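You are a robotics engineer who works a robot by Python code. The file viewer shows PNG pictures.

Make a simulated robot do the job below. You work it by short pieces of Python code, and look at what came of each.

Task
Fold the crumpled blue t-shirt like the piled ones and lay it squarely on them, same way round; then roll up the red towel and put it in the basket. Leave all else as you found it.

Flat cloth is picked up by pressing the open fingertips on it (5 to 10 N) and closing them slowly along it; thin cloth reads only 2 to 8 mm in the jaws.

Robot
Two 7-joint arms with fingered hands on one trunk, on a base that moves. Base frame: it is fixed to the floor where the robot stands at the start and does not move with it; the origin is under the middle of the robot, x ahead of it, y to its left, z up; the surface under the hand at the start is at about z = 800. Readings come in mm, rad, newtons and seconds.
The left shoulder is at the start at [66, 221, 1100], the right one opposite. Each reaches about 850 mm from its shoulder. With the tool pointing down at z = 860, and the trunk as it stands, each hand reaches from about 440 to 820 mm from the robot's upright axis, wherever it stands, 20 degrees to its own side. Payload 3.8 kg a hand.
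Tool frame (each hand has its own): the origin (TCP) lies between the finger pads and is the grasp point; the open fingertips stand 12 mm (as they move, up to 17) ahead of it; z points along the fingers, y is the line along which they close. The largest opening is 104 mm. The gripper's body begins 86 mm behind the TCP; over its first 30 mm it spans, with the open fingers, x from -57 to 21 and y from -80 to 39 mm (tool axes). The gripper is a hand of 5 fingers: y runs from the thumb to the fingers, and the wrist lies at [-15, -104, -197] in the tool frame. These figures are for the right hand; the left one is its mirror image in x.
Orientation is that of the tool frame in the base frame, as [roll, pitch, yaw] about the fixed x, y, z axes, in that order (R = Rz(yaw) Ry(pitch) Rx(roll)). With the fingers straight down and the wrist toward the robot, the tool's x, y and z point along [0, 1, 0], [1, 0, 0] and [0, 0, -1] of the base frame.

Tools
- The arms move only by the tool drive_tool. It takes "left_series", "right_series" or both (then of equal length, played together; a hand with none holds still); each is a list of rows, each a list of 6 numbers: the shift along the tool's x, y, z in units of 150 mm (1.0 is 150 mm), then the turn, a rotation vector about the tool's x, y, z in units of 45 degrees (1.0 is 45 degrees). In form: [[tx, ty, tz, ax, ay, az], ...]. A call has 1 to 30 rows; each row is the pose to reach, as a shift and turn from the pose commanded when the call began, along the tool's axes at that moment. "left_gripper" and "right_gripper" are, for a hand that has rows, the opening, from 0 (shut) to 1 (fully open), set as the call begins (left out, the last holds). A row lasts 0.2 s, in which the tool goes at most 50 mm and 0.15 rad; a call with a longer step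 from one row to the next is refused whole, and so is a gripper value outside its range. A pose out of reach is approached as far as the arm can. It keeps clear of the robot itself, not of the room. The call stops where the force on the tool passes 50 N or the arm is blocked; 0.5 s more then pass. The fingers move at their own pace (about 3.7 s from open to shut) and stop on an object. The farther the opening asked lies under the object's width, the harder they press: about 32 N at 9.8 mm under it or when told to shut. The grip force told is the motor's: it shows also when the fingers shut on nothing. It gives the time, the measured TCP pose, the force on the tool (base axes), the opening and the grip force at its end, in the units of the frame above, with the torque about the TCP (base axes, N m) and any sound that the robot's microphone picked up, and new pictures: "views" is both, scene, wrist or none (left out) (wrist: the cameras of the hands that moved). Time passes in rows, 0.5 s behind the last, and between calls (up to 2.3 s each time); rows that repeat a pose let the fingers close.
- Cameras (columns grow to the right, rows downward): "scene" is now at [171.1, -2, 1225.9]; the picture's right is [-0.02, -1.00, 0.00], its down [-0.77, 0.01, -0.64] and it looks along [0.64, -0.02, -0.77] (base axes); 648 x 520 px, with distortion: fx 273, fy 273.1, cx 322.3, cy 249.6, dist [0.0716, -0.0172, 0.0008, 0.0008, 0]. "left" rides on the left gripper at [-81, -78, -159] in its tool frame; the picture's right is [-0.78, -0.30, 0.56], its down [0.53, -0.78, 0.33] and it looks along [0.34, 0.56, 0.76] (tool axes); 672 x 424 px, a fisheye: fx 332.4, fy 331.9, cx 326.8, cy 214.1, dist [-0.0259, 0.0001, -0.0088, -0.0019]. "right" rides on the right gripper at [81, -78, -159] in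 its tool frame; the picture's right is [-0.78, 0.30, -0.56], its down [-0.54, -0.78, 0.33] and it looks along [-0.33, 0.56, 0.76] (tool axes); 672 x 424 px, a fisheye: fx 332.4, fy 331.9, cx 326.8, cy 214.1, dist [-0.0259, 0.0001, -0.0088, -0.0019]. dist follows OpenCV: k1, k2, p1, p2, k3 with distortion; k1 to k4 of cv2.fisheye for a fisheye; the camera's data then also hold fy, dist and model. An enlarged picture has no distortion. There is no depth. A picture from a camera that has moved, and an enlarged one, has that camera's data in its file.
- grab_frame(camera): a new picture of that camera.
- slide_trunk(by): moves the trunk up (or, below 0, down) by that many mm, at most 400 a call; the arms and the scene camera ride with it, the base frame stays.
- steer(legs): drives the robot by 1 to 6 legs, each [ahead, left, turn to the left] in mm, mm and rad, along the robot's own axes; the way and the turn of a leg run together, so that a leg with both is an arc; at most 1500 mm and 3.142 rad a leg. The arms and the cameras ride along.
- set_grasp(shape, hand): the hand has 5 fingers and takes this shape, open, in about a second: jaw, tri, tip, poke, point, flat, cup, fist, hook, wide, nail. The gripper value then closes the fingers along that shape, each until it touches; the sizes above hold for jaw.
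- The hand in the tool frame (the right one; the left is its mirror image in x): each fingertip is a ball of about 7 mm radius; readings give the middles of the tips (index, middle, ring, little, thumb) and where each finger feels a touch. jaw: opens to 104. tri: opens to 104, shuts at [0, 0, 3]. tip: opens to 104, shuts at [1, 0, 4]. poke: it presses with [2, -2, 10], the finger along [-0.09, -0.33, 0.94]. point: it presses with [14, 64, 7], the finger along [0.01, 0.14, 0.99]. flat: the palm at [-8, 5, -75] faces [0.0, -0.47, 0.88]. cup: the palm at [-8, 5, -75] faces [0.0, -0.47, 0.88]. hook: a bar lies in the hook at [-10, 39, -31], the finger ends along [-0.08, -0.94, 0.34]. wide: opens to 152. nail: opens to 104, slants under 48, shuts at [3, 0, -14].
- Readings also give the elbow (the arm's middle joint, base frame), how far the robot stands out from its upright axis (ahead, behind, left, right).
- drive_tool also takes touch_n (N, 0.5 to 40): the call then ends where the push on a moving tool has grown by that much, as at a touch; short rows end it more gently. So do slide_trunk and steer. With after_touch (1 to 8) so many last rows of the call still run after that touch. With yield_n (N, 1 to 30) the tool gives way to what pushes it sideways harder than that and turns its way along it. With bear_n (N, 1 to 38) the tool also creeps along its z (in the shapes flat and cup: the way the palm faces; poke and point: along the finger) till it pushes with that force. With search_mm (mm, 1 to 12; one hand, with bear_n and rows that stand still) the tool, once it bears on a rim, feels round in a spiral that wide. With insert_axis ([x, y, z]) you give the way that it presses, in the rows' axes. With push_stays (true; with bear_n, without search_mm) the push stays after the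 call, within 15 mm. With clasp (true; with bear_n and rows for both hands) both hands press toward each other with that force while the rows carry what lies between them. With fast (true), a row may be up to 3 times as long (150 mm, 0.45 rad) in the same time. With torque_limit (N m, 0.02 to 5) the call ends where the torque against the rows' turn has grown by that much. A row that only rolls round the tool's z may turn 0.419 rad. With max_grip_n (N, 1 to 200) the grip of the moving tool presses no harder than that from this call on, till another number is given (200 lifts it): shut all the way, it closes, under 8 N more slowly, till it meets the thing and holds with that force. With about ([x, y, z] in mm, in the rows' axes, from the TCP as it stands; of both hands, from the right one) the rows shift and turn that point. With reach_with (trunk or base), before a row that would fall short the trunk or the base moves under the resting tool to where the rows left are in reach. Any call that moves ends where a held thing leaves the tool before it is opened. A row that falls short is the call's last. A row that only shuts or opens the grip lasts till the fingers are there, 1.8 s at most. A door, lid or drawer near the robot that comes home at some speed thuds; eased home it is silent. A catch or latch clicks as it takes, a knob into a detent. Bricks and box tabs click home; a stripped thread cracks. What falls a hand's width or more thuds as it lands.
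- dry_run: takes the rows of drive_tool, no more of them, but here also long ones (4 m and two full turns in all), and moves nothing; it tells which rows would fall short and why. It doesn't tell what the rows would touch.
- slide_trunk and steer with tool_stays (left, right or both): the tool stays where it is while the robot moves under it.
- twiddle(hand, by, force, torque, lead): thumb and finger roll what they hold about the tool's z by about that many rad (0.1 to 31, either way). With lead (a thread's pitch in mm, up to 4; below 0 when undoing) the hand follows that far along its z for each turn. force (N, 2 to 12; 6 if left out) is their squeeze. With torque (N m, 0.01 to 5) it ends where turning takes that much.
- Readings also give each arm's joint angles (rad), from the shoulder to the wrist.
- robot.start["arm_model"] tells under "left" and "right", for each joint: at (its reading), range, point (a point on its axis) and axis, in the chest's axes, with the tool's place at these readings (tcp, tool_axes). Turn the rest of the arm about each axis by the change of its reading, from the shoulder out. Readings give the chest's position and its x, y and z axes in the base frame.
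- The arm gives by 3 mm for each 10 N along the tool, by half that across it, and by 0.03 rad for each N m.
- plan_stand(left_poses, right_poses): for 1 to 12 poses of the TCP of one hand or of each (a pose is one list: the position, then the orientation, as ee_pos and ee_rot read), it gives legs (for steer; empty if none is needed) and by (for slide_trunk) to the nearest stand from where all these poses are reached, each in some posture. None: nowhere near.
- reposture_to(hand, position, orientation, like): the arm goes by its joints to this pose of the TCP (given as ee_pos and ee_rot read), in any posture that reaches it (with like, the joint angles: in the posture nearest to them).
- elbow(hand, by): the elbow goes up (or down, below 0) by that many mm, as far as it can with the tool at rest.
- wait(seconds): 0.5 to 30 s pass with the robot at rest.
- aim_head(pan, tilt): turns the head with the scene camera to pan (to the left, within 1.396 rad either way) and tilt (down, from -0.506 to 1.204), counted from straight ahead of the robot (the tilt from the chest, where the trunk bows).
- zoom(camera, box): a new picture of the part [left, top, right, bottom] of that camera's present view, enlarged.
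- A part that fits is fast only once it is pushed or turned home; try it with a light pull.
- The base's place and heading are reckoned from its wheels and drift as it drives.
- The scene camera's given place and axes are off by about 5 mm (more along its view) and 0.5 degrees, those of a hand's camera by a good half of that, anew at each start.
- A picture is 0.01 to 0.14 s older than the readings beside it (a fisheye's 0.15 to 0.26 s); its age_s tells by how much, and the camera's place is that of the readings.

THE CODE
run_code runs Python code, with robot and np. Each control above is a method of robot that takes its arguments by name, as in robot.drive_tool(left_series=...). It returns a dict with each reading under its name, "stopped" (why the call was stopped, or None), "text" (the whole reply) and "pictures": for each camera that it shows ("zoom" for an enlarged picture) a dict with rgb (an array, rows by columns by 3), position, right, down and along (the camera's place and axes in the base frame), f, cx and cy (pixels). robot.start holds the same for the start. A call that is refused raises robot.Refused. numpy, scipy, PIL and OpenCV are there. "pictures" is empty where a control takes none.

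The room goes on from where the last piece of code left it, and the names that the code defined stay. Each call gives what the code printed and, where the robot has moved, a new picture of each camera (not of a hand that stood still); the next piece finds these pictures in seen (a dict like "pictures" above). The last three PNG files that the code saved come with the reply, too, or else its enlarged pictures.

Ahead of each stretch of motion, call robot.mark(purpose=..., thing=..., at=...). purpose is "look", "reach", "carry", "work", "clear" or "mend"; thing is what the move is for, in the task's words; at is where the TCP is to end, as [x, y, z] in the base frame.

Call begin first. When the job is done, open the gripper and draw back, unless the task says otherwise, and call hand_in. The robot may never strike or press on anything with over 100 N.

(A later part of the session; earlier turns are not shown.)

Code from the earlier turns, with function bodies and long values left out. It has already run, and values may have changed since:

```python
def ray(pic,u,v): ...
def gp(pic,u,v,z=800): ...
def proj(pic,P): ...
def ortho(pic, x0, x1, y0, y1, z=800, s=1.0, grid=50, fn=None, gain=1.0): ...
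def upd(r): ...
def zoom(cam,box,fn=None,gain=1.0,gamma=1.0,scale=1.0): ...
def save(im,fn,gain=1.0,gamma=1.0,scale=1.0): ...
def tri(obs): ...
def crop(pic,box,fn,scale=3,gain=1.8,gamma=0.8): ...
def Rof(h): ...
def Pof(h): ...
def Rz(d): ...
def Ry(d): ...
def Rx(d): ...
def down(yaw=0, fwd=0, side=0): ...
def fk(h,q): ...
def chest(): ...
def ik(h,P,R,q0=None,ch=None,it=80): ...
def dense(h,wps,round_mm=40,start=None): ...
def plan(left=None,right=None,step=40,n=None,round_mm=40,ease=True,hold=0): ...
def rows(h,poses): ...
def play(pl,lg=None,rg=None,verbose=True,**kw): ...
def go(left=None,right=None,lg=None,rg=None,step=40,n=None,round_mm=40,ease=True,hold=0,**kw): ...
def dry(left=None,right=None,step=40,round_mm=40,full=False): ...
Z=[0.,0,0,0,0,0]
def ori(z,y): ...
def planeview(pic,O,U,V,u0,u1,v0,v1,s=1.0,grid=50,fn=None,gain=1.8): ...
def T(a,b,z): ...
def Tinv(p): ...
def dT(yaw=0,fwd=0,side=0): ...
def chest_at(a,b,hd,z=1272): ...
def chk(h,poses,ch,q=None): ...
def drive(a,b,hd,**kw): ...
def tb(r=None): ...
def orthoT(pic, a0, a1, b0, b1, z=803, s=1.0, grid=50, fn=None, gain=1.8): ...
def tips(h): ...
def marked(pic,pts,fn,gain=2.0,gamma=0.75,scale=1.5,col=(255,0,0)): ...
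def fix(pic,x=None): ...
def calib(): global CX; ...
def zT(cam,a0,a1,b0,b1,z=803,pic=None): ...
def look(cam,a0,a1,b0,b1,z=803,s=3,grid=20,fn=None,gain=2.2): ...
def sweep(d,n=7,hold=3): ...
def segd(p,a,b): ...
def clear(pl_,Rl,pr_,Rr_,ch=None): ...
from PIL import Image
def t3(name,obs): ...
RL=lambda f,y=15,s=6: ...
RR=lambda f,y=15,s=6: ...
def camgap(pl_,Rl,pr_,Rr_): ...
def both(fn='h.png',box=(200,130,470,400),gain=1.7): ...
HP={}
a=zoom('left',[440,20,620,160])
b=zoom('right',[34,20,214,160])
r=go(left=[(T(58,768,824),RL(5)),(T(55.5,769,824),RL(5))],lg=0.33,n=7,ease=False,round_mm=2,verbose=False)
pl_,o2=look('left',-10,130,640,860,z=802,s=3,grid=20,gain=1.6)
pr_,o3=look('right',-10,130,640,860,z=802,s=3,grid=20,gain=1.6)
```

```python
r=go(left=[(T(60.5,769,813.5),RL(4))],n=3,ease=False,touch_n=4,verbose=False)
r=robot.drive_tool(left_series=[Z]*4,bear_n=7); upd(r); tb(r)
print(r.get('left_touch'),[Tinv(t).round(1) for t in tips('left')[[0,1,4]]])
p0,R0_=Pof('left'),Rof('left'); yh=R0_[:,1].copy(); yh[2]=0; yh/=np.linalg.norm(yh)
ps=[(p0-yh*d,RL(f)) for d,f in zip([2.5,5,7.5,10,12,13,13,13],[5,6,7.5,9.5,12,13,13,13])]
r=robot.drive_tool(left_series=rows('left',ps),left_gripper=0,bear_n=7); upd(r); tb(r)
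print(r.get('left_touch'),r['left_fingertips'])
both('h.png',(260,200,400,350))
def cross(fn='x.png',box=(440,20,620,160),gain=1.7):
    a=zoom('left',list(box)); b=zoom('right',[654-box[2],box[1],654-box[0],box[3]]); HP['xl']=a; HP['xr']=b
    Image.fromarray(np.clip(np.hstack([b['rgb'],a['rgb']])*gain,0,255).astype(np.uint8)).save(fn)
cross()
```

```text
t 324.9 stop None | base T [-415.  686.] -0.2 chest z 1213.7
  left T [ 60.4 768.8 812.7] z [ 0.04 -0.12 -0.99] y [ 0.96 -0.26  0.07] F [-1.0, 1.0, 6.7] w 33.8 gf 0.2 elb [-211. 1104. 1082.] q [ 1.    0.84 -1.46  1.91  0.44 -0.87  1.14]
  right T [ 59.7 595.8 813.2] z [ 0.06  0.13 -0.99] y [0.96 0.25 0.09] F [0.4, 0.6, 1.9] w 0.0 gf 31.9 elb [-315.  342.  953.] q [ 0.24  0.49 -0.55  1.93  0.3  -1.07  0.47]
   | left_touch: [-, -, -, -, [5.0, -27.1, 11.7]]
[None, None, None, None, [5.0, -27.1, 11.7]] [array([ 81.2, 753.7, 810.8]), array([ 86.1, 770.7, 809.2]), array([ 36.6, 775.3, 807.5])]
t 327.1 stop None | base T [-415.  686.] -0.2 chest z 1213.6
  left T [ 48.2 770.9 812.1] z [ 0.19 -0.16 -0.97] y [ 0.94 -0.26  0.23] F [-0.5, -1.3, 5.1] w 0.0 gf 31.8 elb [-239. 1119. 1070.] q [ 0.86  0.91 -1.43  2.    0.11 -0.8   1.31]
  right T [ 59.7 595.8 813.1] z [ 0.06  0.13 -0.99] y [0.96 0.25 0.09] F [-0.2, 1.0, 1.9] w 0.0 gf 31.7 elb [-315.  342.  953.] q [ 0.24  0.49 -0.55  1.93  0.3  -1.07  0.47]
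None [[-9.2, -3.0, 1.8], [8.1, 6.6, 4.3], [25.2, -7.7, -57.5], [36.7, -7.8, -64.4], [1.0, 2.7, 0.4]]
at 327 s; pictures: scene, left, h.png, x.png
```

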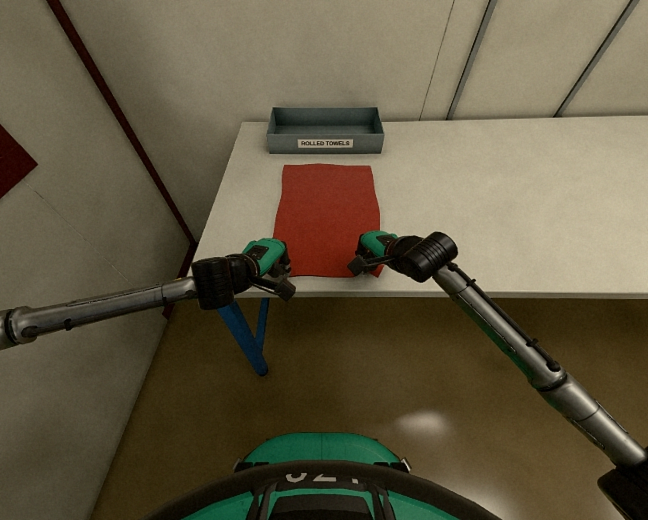

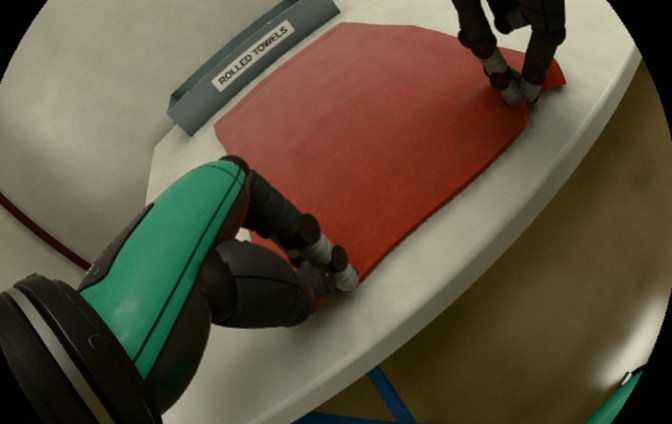

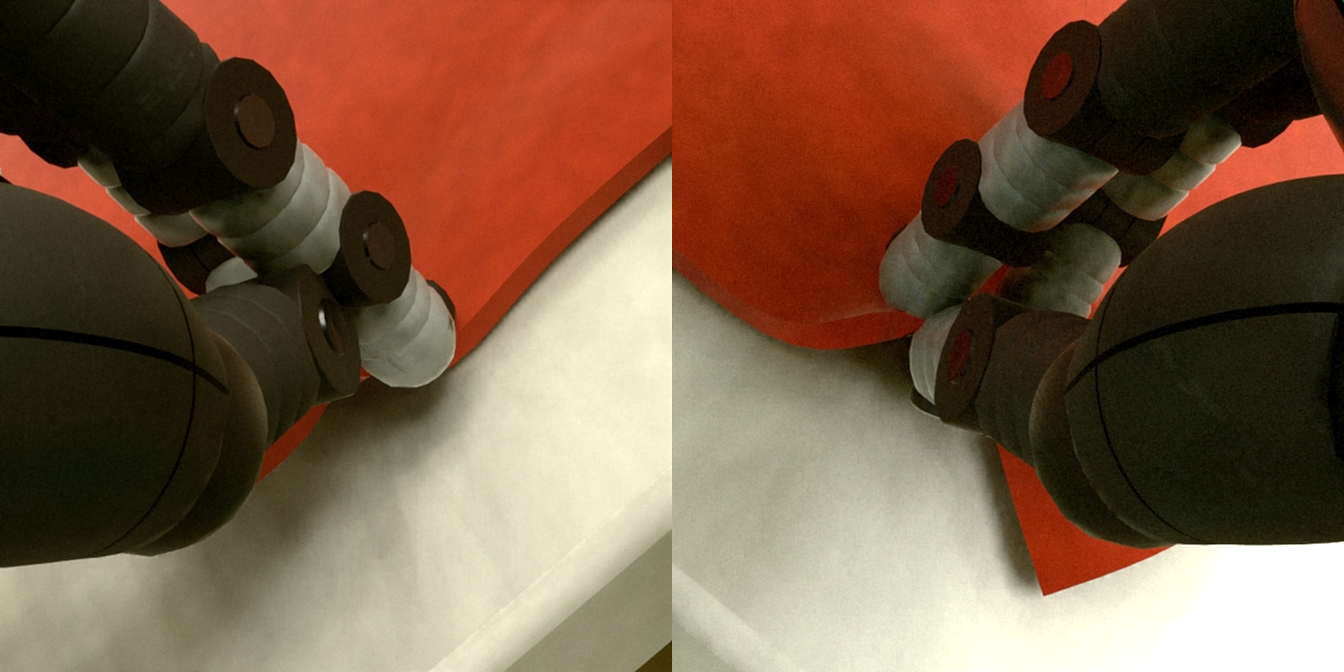

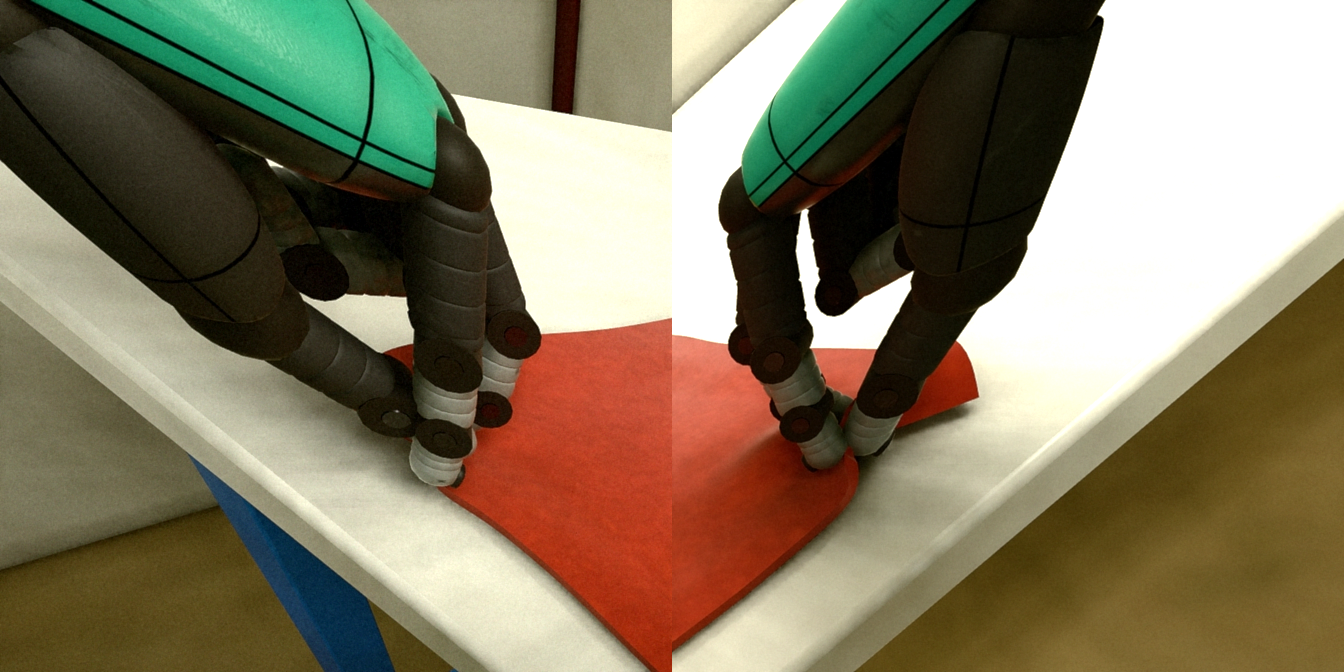

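```python
chk('left',[(T(55,769,815),RL(-3)),(T(-15,769,815),RL(-3)),(T(-16,769,805),RL(42))],chest())
chk('right',[(T(-10,596,817),RR(5))],chest())
print(camgap(T(-15,769,815),RL(-3),T(-10,596,817),RR(5)))
robot.mark(purpose='mend',thing='red towel',at=T(-14,769,815).tolist())
r=go(left=[(T(49,771,825),RL(10)),(T(57,770,824),RL(-3)),(T(57,770,817),RL(-3))],lg=0.6,n=10,ease=False,round_mm=3,touch_n=6,verbose=False)
r=robot.drive_tool(left_series=[Z]*4,bear_n=5); upd(r); tb(r)
print(r.get('left_touch'),[Tinv(t).round(1) for t in tips('left')[[0,1,4]]])
cross()
```

```text
l [ 55. 769. 815.] [ 1.06  0.81 -1.47  1.87  0.63 -0.94  1.05] err 0 0.0 elb [-199. 1098. 1090.] wr [ -27.  828. 1015.]
  l [-15. 769. 815.] [ 0.99  0.92 -1.5   2.11  0.48 -1.02  1.2 ] err 0 0.0 elb [-227. 1121. 1089.] wr [ -97.  828. 1015.]
  l [-16. 769. 805.] [ 0.48  0.96 -1.47  2.03 -1.12 -0.9   2.03] err 0 0.0 elb [-308. 1129. 1036.] wr [-207.  857.  880.]
  r [-10. 596. 817.] [ 0.05  0.57 -0.54  2.16  0.21 -1.1   0.55] err 0 0.0 elb [-366.  319.  956.] wr [-118.  530. 1002.]
93.3389052315408
t 331.2 stop None | base T [-415.  686.] -0.2 chest z 1213.7
  left T [ 57.3 770.4 817.2] z [-0.07 -0.09 -0.99] y [ 0.97 -0.25 -0.05] F [-0.5, -0.1, 5.4] w 65.0 gf 0.0 elb [-201. 1099. 1087.] q [ 1.04  0.81 -1.44  1.87  0.63 -0.95  1.04]
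  right T [ 59.7 595.5 813. ] z [ 0.06  0.13 -0.99] y [0.96 0.25 0.09] F [0.3, 0.6, 1.7] w 0.0 gf 32.0 elb [-315.  342.  953.] q [ 0.24  0.49 -0.55  1.93  0.3  -1.07  0.47]
None [array([ 92.7, 752.1, 812.4]), array([ 96.2, 769. , 811.2]), array([ 18.6, 779.8, 815.7])]
at 331 s; pictures: scene, left, x.png
```

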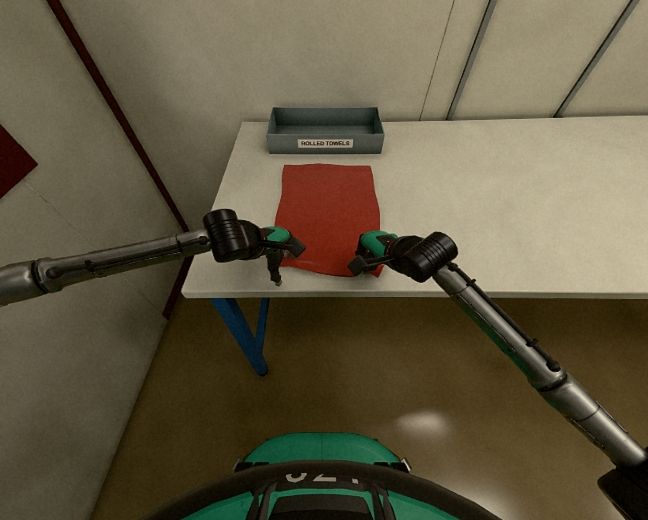

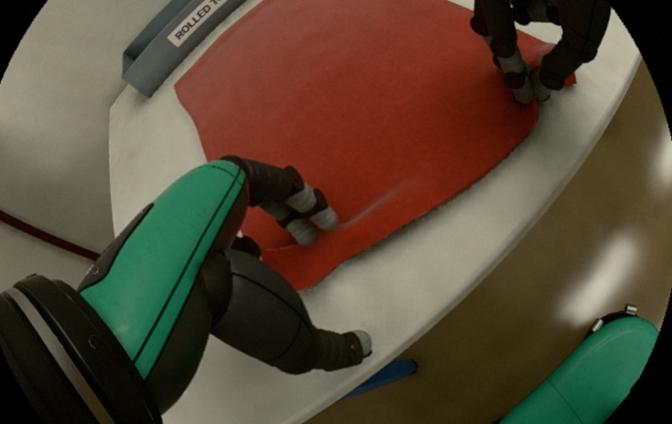

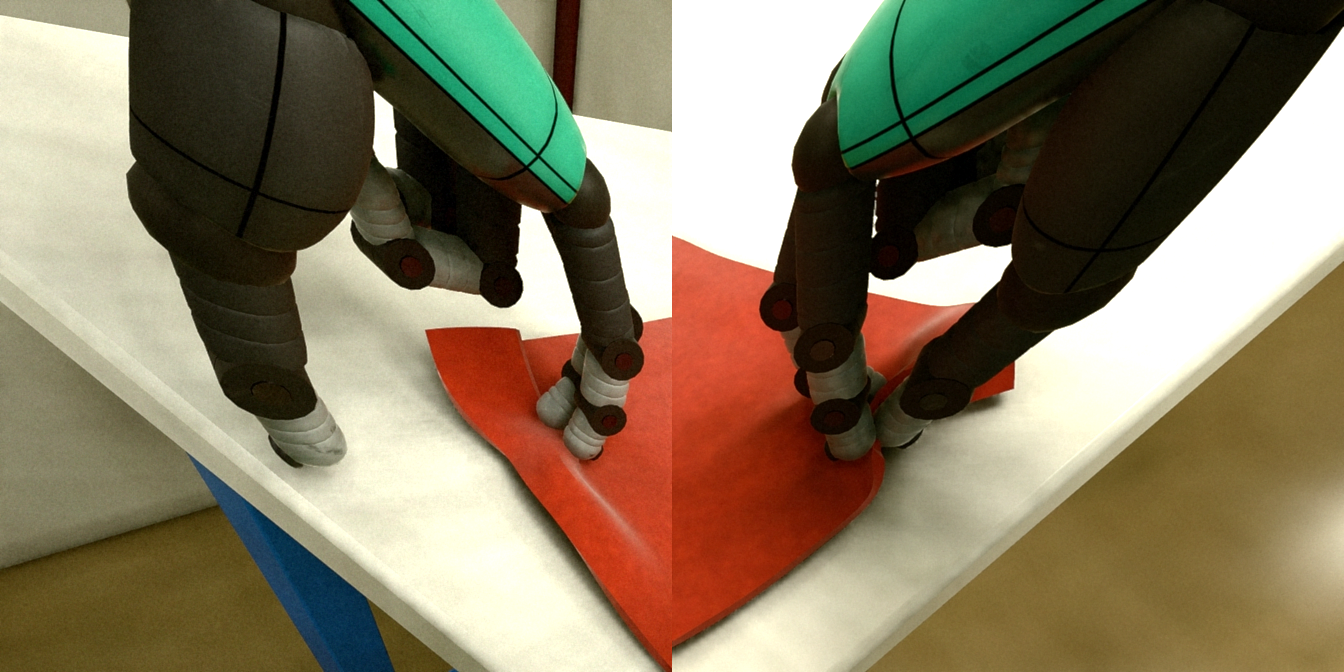

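```python
robot.mark(purpose='mend',thing='red towel',at=T(-15,770,817).tolist())
pL=Tinv(Pof('left')); pR=Tinv(Pof('right'))
r=go(left=[(T(pL[0]-10,pL[1],pL[2]-1),None),(T(pL[0]-72,pL[1],pL[2]-1),None)],right=[(T(pR[0]-10,pR[1],pR[2]+4),None),(T(pR[0]-68,pR[1],pR[2]+4),None)],step=10,round_mm=4,verbose=False); tb(r)
pl_,o2=look('left',-70,100,640,860,z=802,s=3,grid=20,gain=1.6)
pr_,o3=look('right',-70,100,510,730,z=802,s=3,grid=20,gain=1.6)
Image.fromarray(np.hstack([np.array(o2),np.array(o3)])).save('o1.png')
for h in('left','right'): print(h,[Tinv(t).round(1) for t in tips(h)[[0,1,4]]])
cross()
```

```text
t 333.7 stop None | base T [-415.  686.] -0.2 chest z 1213.7
  left T [-13.4 770.5 817.6] z [-0.07 -0.09 -0.99] y [ 0.97 -0.25 -0.04] F [1.9, 0.3, 6.3] w 65.4 gf 0.1 elb [-232. 1122. 1083.] q [ 0.94  0.92 -1.44  2.12  0.46 -1.03  1.18]
  right T [ -8.3 595.8 816.3] z [ 0.06  0.13 -0.99] y [0.96 0.25 0.09] F [0.2, 0.2, -0.2] w 0.0 gf 32.4 elb [-367.  321.  955.] q [ 0.04  0.56 -0.54  2.16  0.2  -1.09  0.55]
left [array([ 22. , 752.3, 812.9]), array([ 24.2, 768.4, 811.6]), array([-52.1, 779.9, 815.9])]
right [array([ -5.1, 605.5, 814.1]), array([  3. , 587.8, 812.9]), array([-12.9, 594.1, 813.1])]
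at 334 s; pictures: scene, right, left, o1.png, x.png
```

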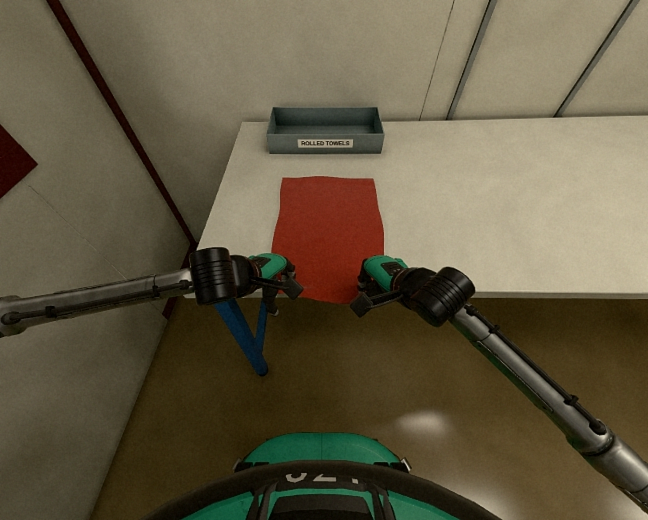

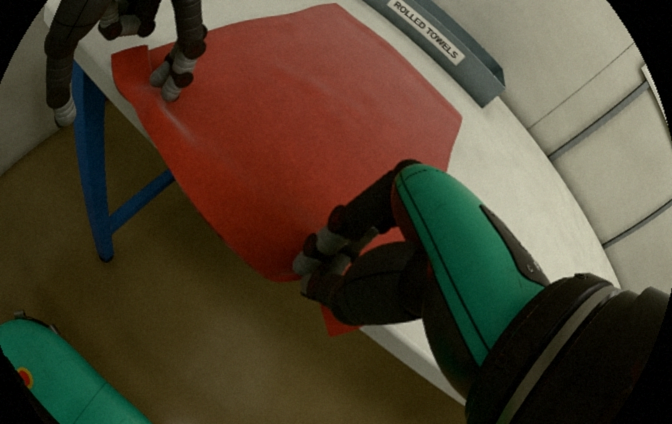

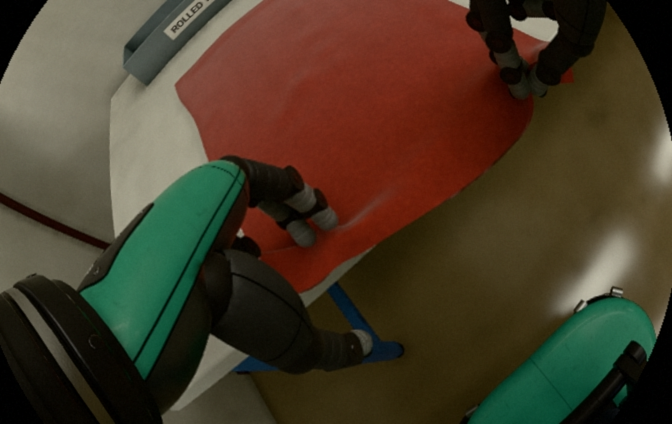

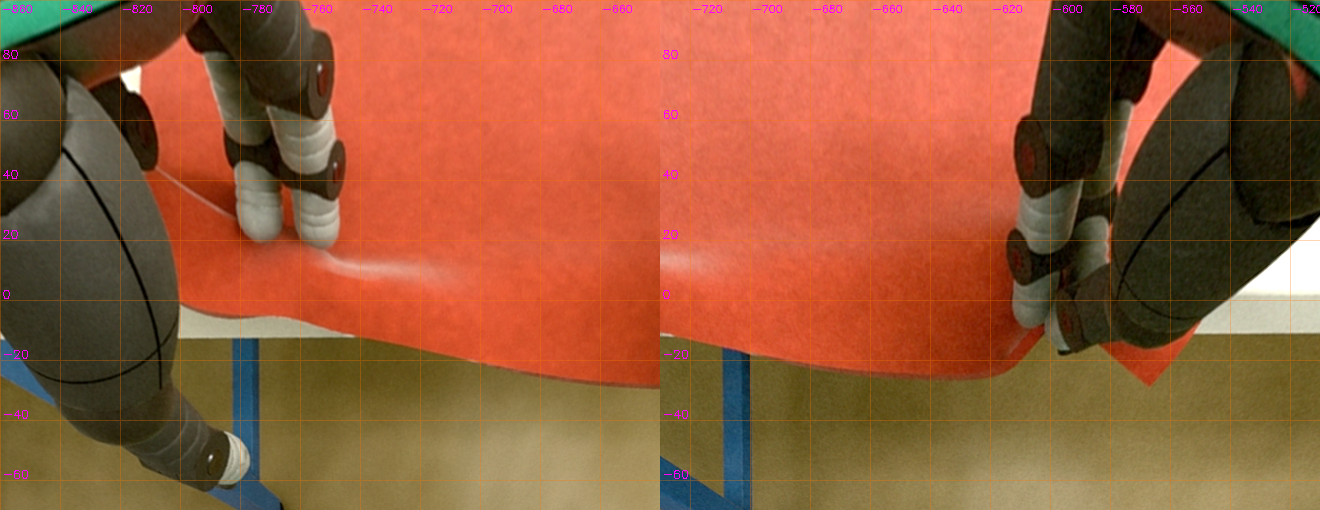

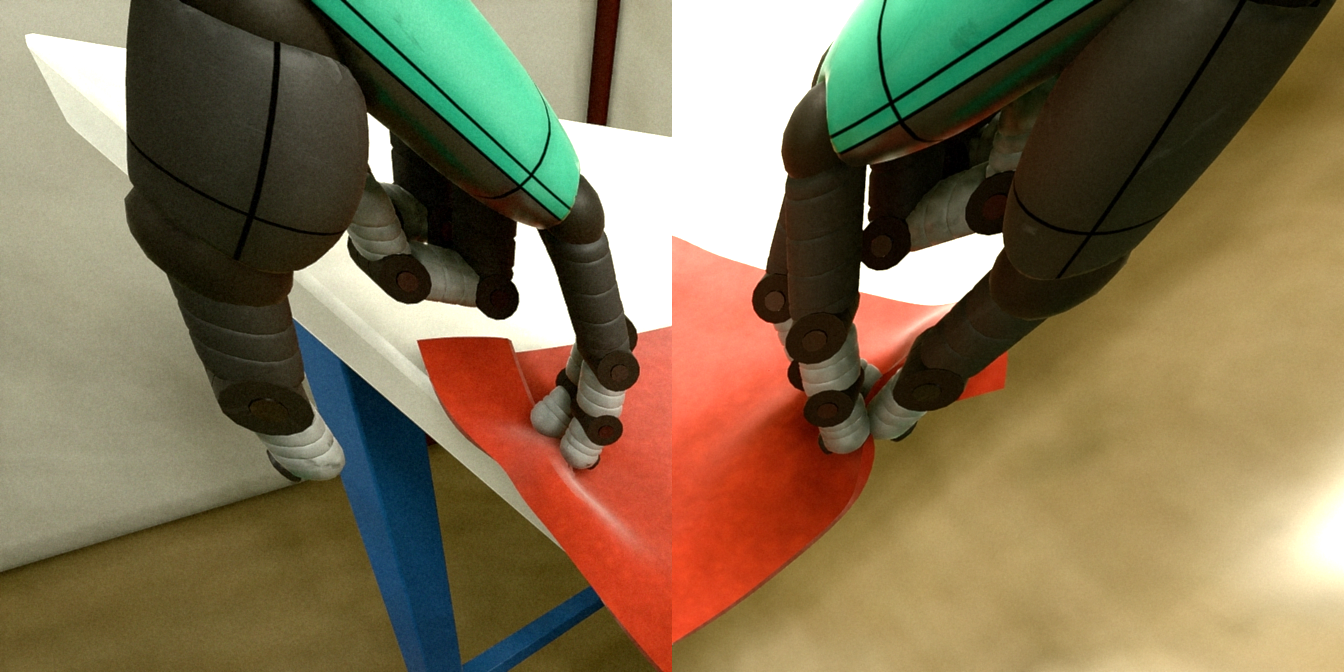

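```python
a=zoom('right',[95,30,215,150],'a.png',gain=1.5,scale=1.5)
b=zoom('left',[230,190,400,330],'b.png',gain=1.6,scale=1.5)
c=zoom('scene',[255,265,325,321],'c.png',gain=1.8,scale=1.5)
```

```text
at 334 s; pictures: a.png, b.png, c.png
```

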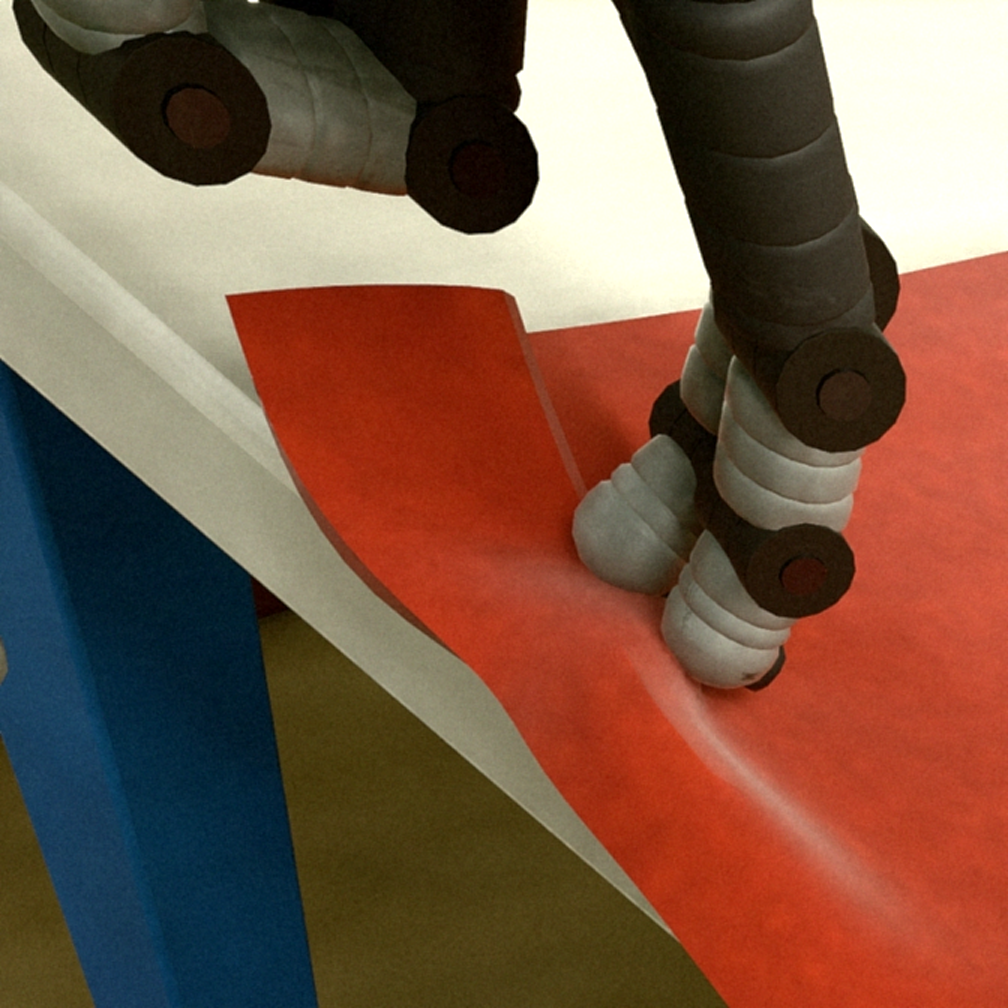

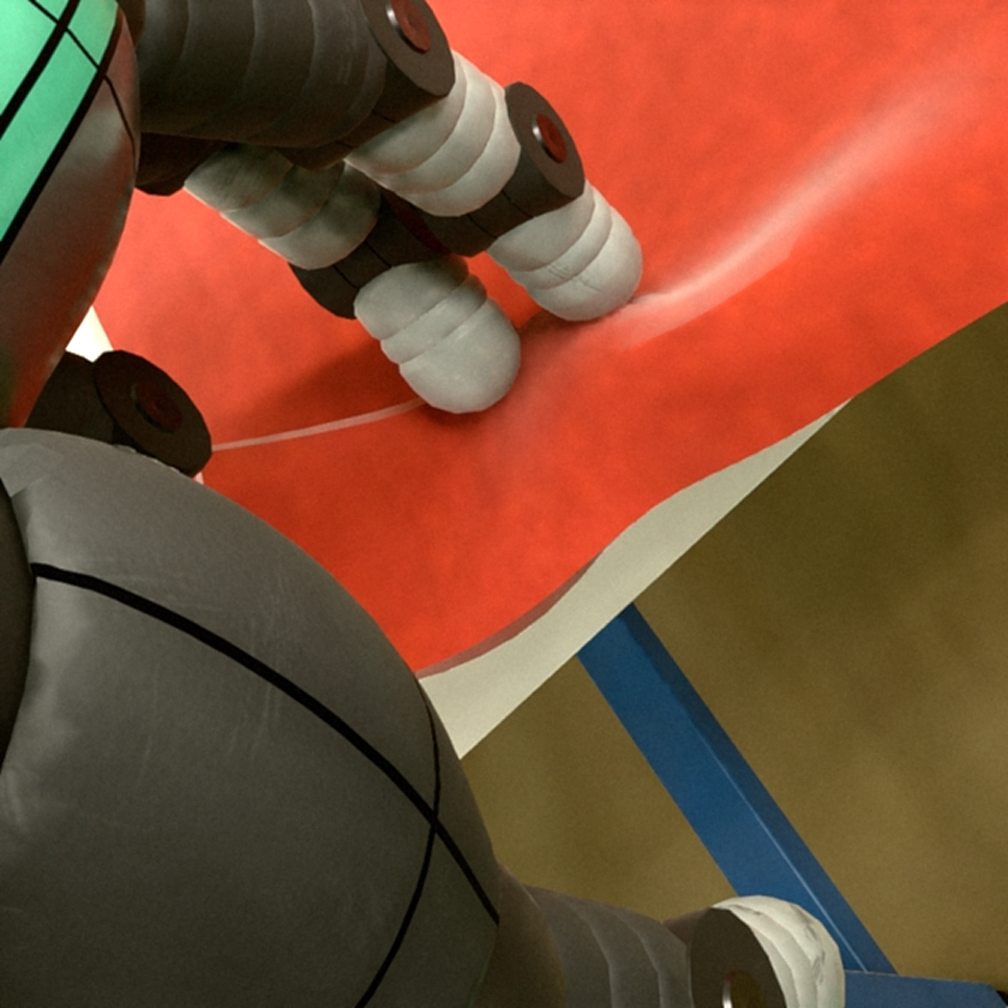

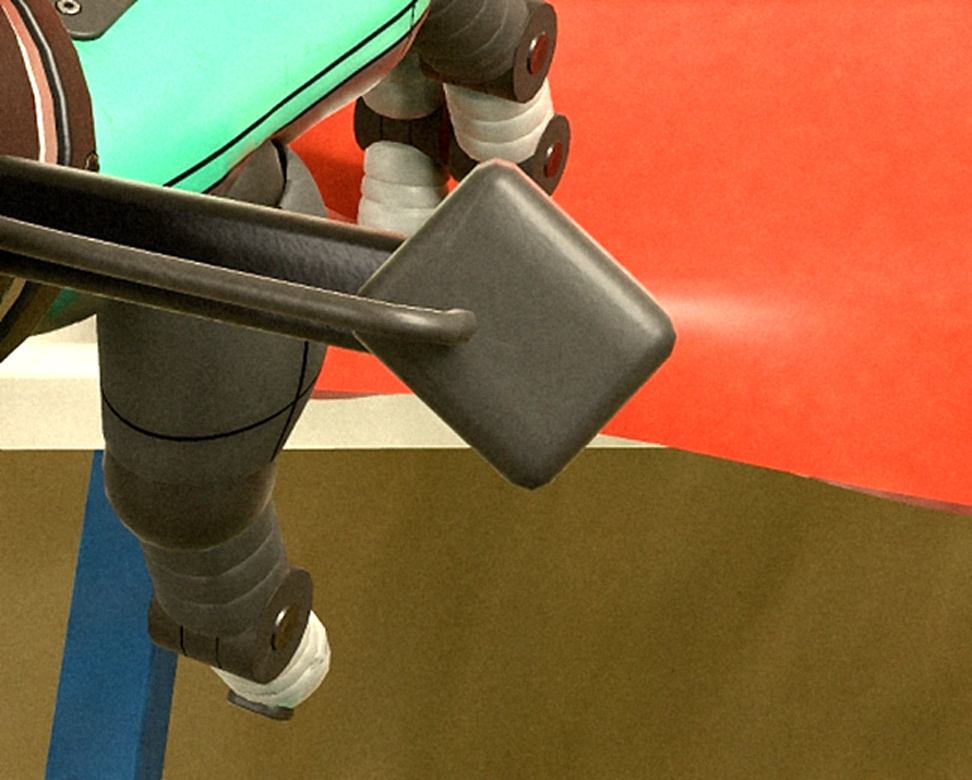

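```python
robot.mark(purpose='reach',thing='red towel',at=T(-18,768,806).tolist())
wl=[(T(-14,770,830),RL(0)),(T(-22,769,822),RL(25)),(T(-19,767,808),RL(42))]
d=dry(wl,None,30)
r=go(left=wl,step=25,round_mm=4,verbose=False); tb(r)
pl_,o2=look('left',-70,100,640,860,z=802,s=3,grid=20,gain=1.6)
pr_,o3=look('right',-70,100,640,860,z=802,s=3,grid=20,gain=1.6)
Image.fromarray(np.hstack([np.array(o2),np.array(o3)])).save('o1.png')
for h in('left','right'): print(h,[Tinv(t).round(1) for t in tips(h)[[0,1,4]]])
a=zoom('right',[60,20,240,200],'a.png',gain=1.5,scale=1.5)
b=zoom('left',[230,190,430,380],'b.png',gain=1.6,scale=1.5)
```

```text
dry 11 rows: every row is in reach
left fingertips at the last pose, as now bent (base frame): [[248.0, 349.0, 828.0], [251.0, 366.0, 825.0], [186.0, 403.0, 839.0], [184.0, 415.0, 843.0], [192.0, 370.0, 775.0]]
t 336.6 stop None | base T [-415.  686.] -0.2 chest z 1213.9
  left T [-20.6 767.1 804.4] z [ 0.6  -0.27 -0.75] y [ 0.73 -0.2   0.66] F [-0.5, 0.0, 0.2] w 65.7 gf 0.0 elb [-309. 1130. 1036.] q [ 0.48  0.96 -1.47  2.05 -1.1  -0.91  2.01]
  right T [ -7.8 595.8 816.2] z [ 0.06  0.13 -0.99] y [0.96 0.25 0.09] F [-0.1, 0.5, 0.2] w 0.0 gf 31.7 elb [-366.  320.  955.] q [ 0.05  0.56 -0.54  2.16  0.2  -1.09  0.55]
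left [array([  7.5, 750.6, 827.7]), array([ 13.1, 767.1, 825.3]), array([-47.6, 773.6, 775.8])]
right [array([ -4.6, 605.6, 814. ]), array([  3.5, 587.9, 812.8]), array([-12.4, 594.2, 813. ])]
at 337 s; pictures: scene, left, o1.png, a.png, b.png
```

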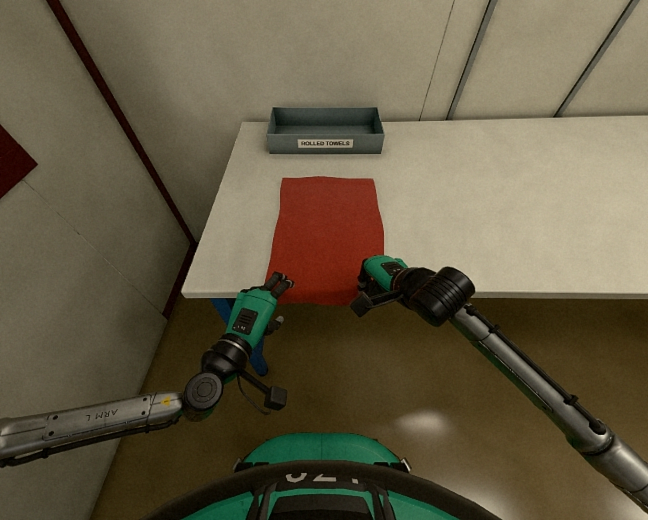

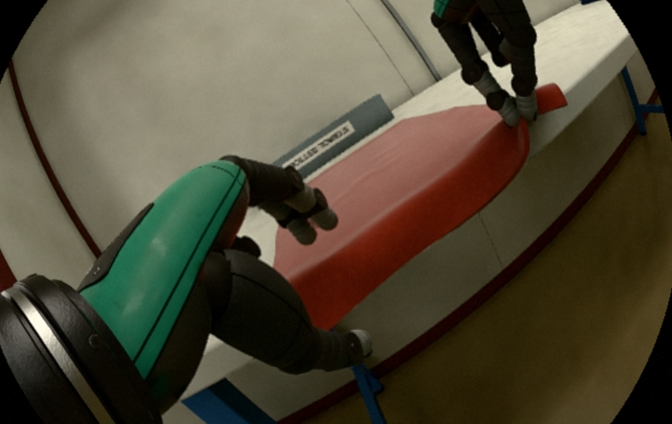

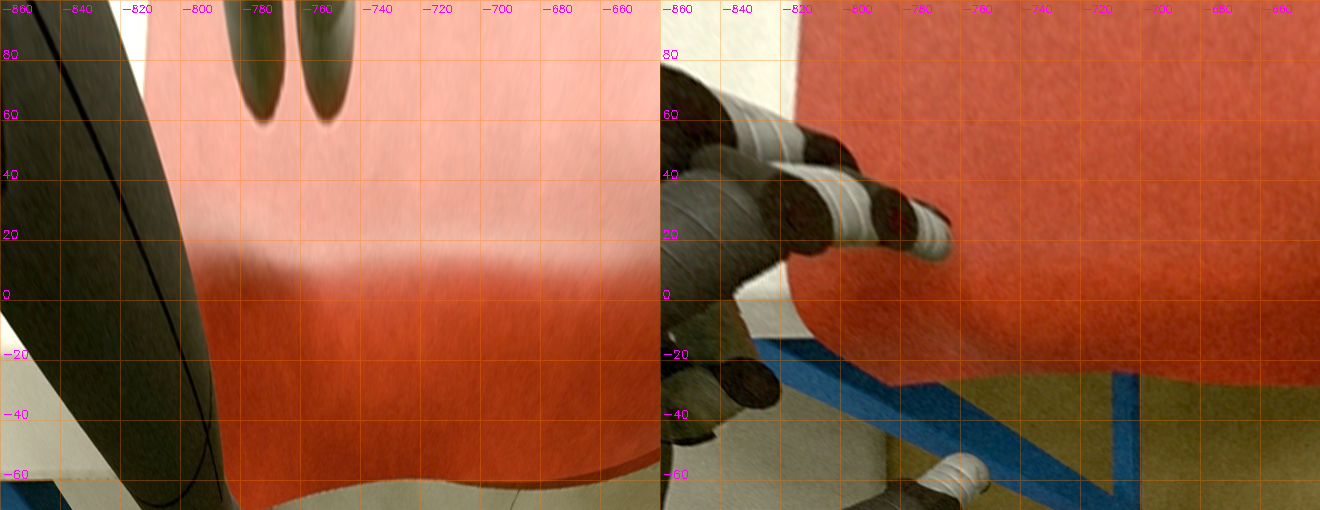

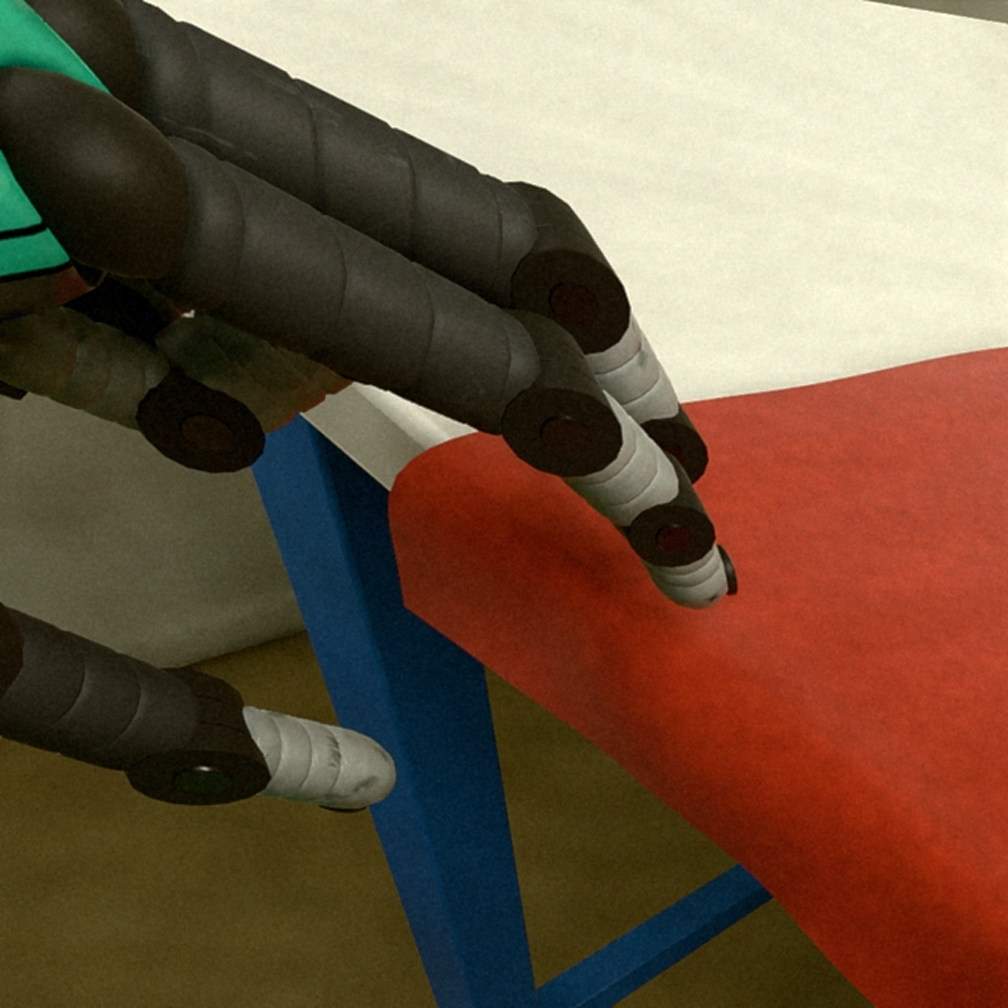

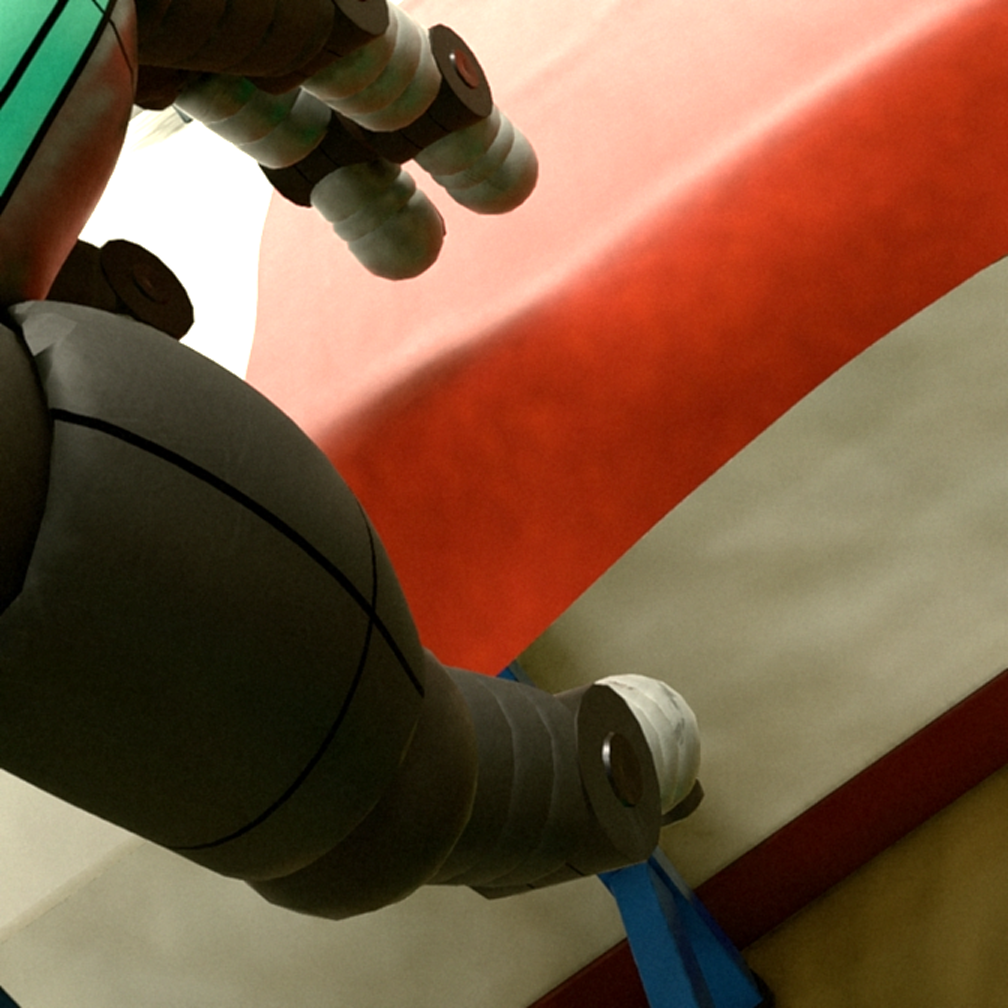

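```python
def at_tip(Pt,R,off): return Pt-R@np.array(off,float)
Rg=RL(58)
wl=[(at_tip(T(-42,773,757),RL(52),[0,-44,2.5]),RL(52)),(at_tip(T(-13,772,759),Rg,[0,-47,2.5]),Rg)]
chk('left',wl,chest())
d=dry(wl,None,20)
if 'every row is in reach' in d['text']:
    r=go(left=wl,lg=0.75,step=14,round_mm=6,verbose=False); tb(r)
for h in('left','right'): print(h,[Tinv(t).round(1) for t in tips(h)[[0,1,4]]])
a=zoom('right',[60,20,240,200],'a.png',gain=1.5,scale=1.2)
b=zoom('left',[230,200,450,410],'b.png',gain=1.6,scale=1.2)
```

```text
l [-18. 767. 793.] [ 0.42  0.88 -1.49  1.87 -1.44 -1.01  2.25] err 0 0.0 elb [-313. 1113. 1016.] wr [-219.  857.  831.]
  l [  9. 766. 800.] [ 0.45  0.83 -1.48  1.76 -1.55 -1.04  2.35] err 0 0.0 elb [-302. 1102. 1008.] wr [-195.  858.  815.]
dry 7 rows: every row is in reach
left fingertips at the last pose, as now bent (base frame): [[269.0, 352.0, 832.0], [274.0, 369.0, 830.0], [208.0, 406.0, 822.0], [205.0, 418.0, 824.0], [231.0, 369.0, 764.0]]
t 339.1 stop None | base T [-415.  686.] -0.2 chest z 1213.8
  left T [  9.1 766.5 800.3] z [ 0.79 -0.32 -0.53] y [ 0.51 -0.13  0.85] F [-0.3, -0.2, 0.3] w 80.2 gf 0.1 elb [-302. 1101. 1008.] q [ 0.46  0.83 -1.48  1.76 -1.55 -1.05  2.35]
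  right T [ -8.  595.8 816.2] z [ 0.06  0.13 -0.99] y [0.96 0.25 0.09] F [0.1, 0.3, 0.2] w 0.0 gf 32.0 elb [-366.  320.  955.] q [ 0.05  0.56 -0.54  2.16  0.2  -1.09  0.55]
left [array([ 32. , 750.7, 837.3]), array([ 38.5, 767.6, 837.1]), array([-11.9, 771.1, 758.7])]
right [array([ -4.8, 605.6, 814. ]), array([  3.3, 587.9, 812.8]), array([-12.6, 594.2, 813. ])]
at 339 s; pictures: scene, left, a.png, b.png
```

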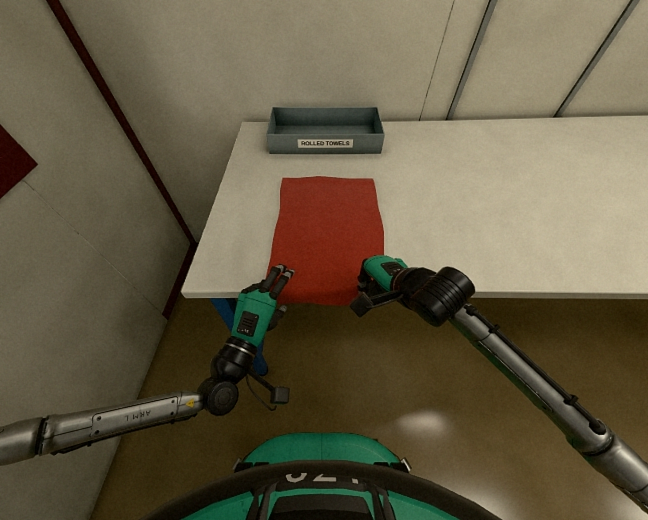

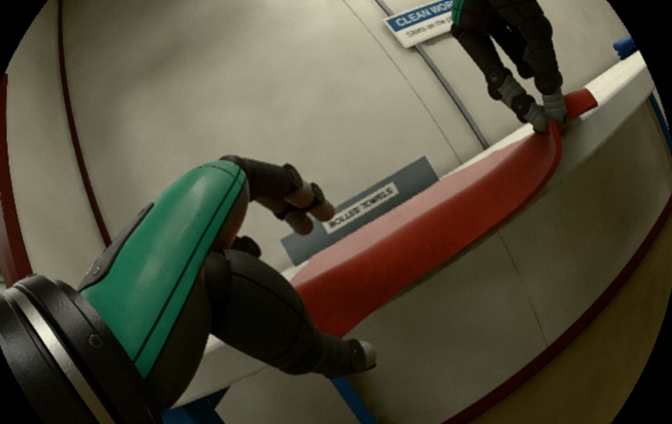

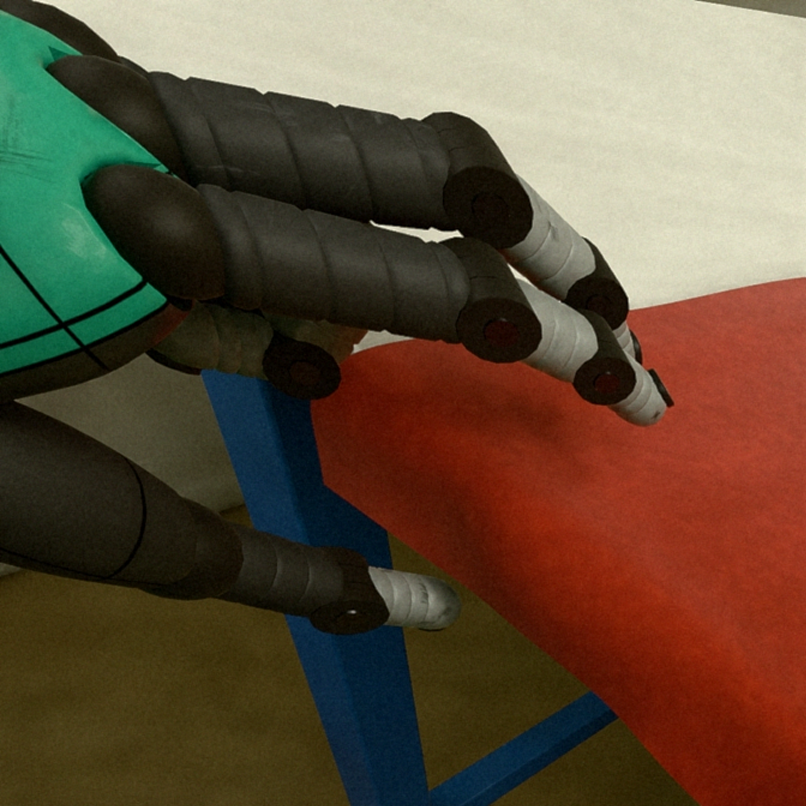

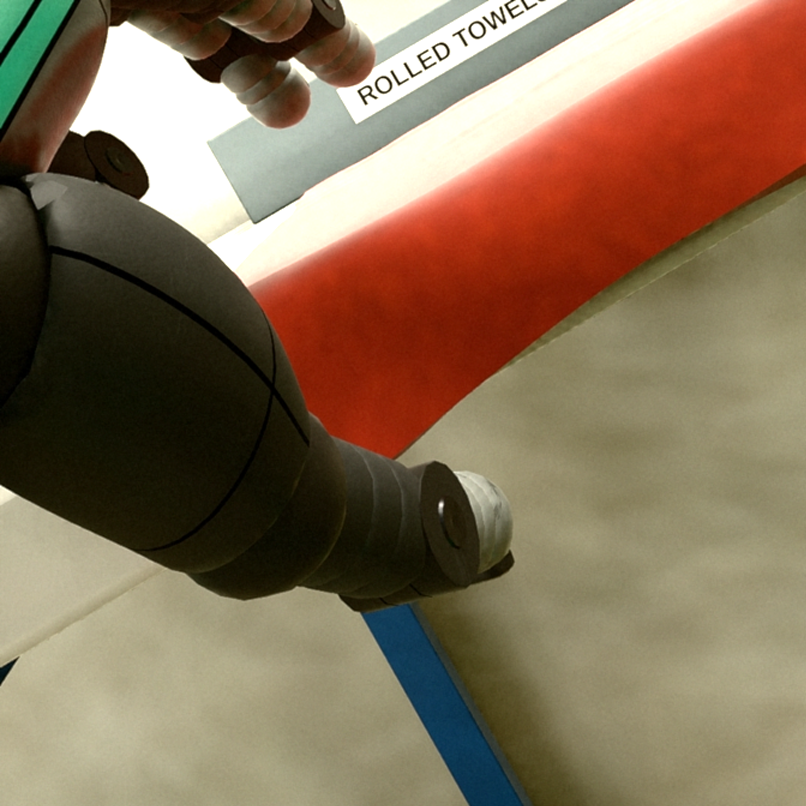

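```python
Pf=at_tip(T(-26,772,795),Rg,[0,-9,3]); print(Tinv(Pf))
r=go(left=[(Pf,Rg)],lg=0,n=14,ease=False,hold=2,verbose=False); tb(r)
print(r['left_fingertips'],r.get('left_touch'))
a=zoom('right',[60,20,240,200],'a.png',gain=1.5,scale=1.2)
b=zoom('left',[240,180,440,360],'b.png',gain=1.6,scale=1.2)
```

```text
[-23.75606628 771.72338726 804.2134818 ]
t 342.8 stop None | base T [-415.  686.] -0.2 chest z 1213.8
  left T [-24.  771.8 803.9] z [ 0.79 -0.32 -0.53] y [ 0.51 -0.13  0.85] F [-0.3, -0.3, 0.2] w 0.0 gf 3.2 elb [-317. 1113. 1013.] q [ 0.4   0.88 -1.5   1.83 -1.58 -1.1   2.32]
  right T [ -8.  595.8 816.2] z [ 0.06  0.13 -0.99] y [0.96 0.25 0.09] F [0.3, 0.3, 0.0] w 0.0 gf 32.7 elb [-366.  320.  955.] q [ 0.05  0.56 -0.54  2.16  0.2  -1.09  0.55]
[[-7.4, 0.1, 3.0], [8.4, 2.3, 3.0], [24.6, -7.5, -56.7], [35.5, -7.7, -64.2], [1.1, -9.4, 3.2]] None
at 343 s; pictures: scene, left, a.png, b.png
```

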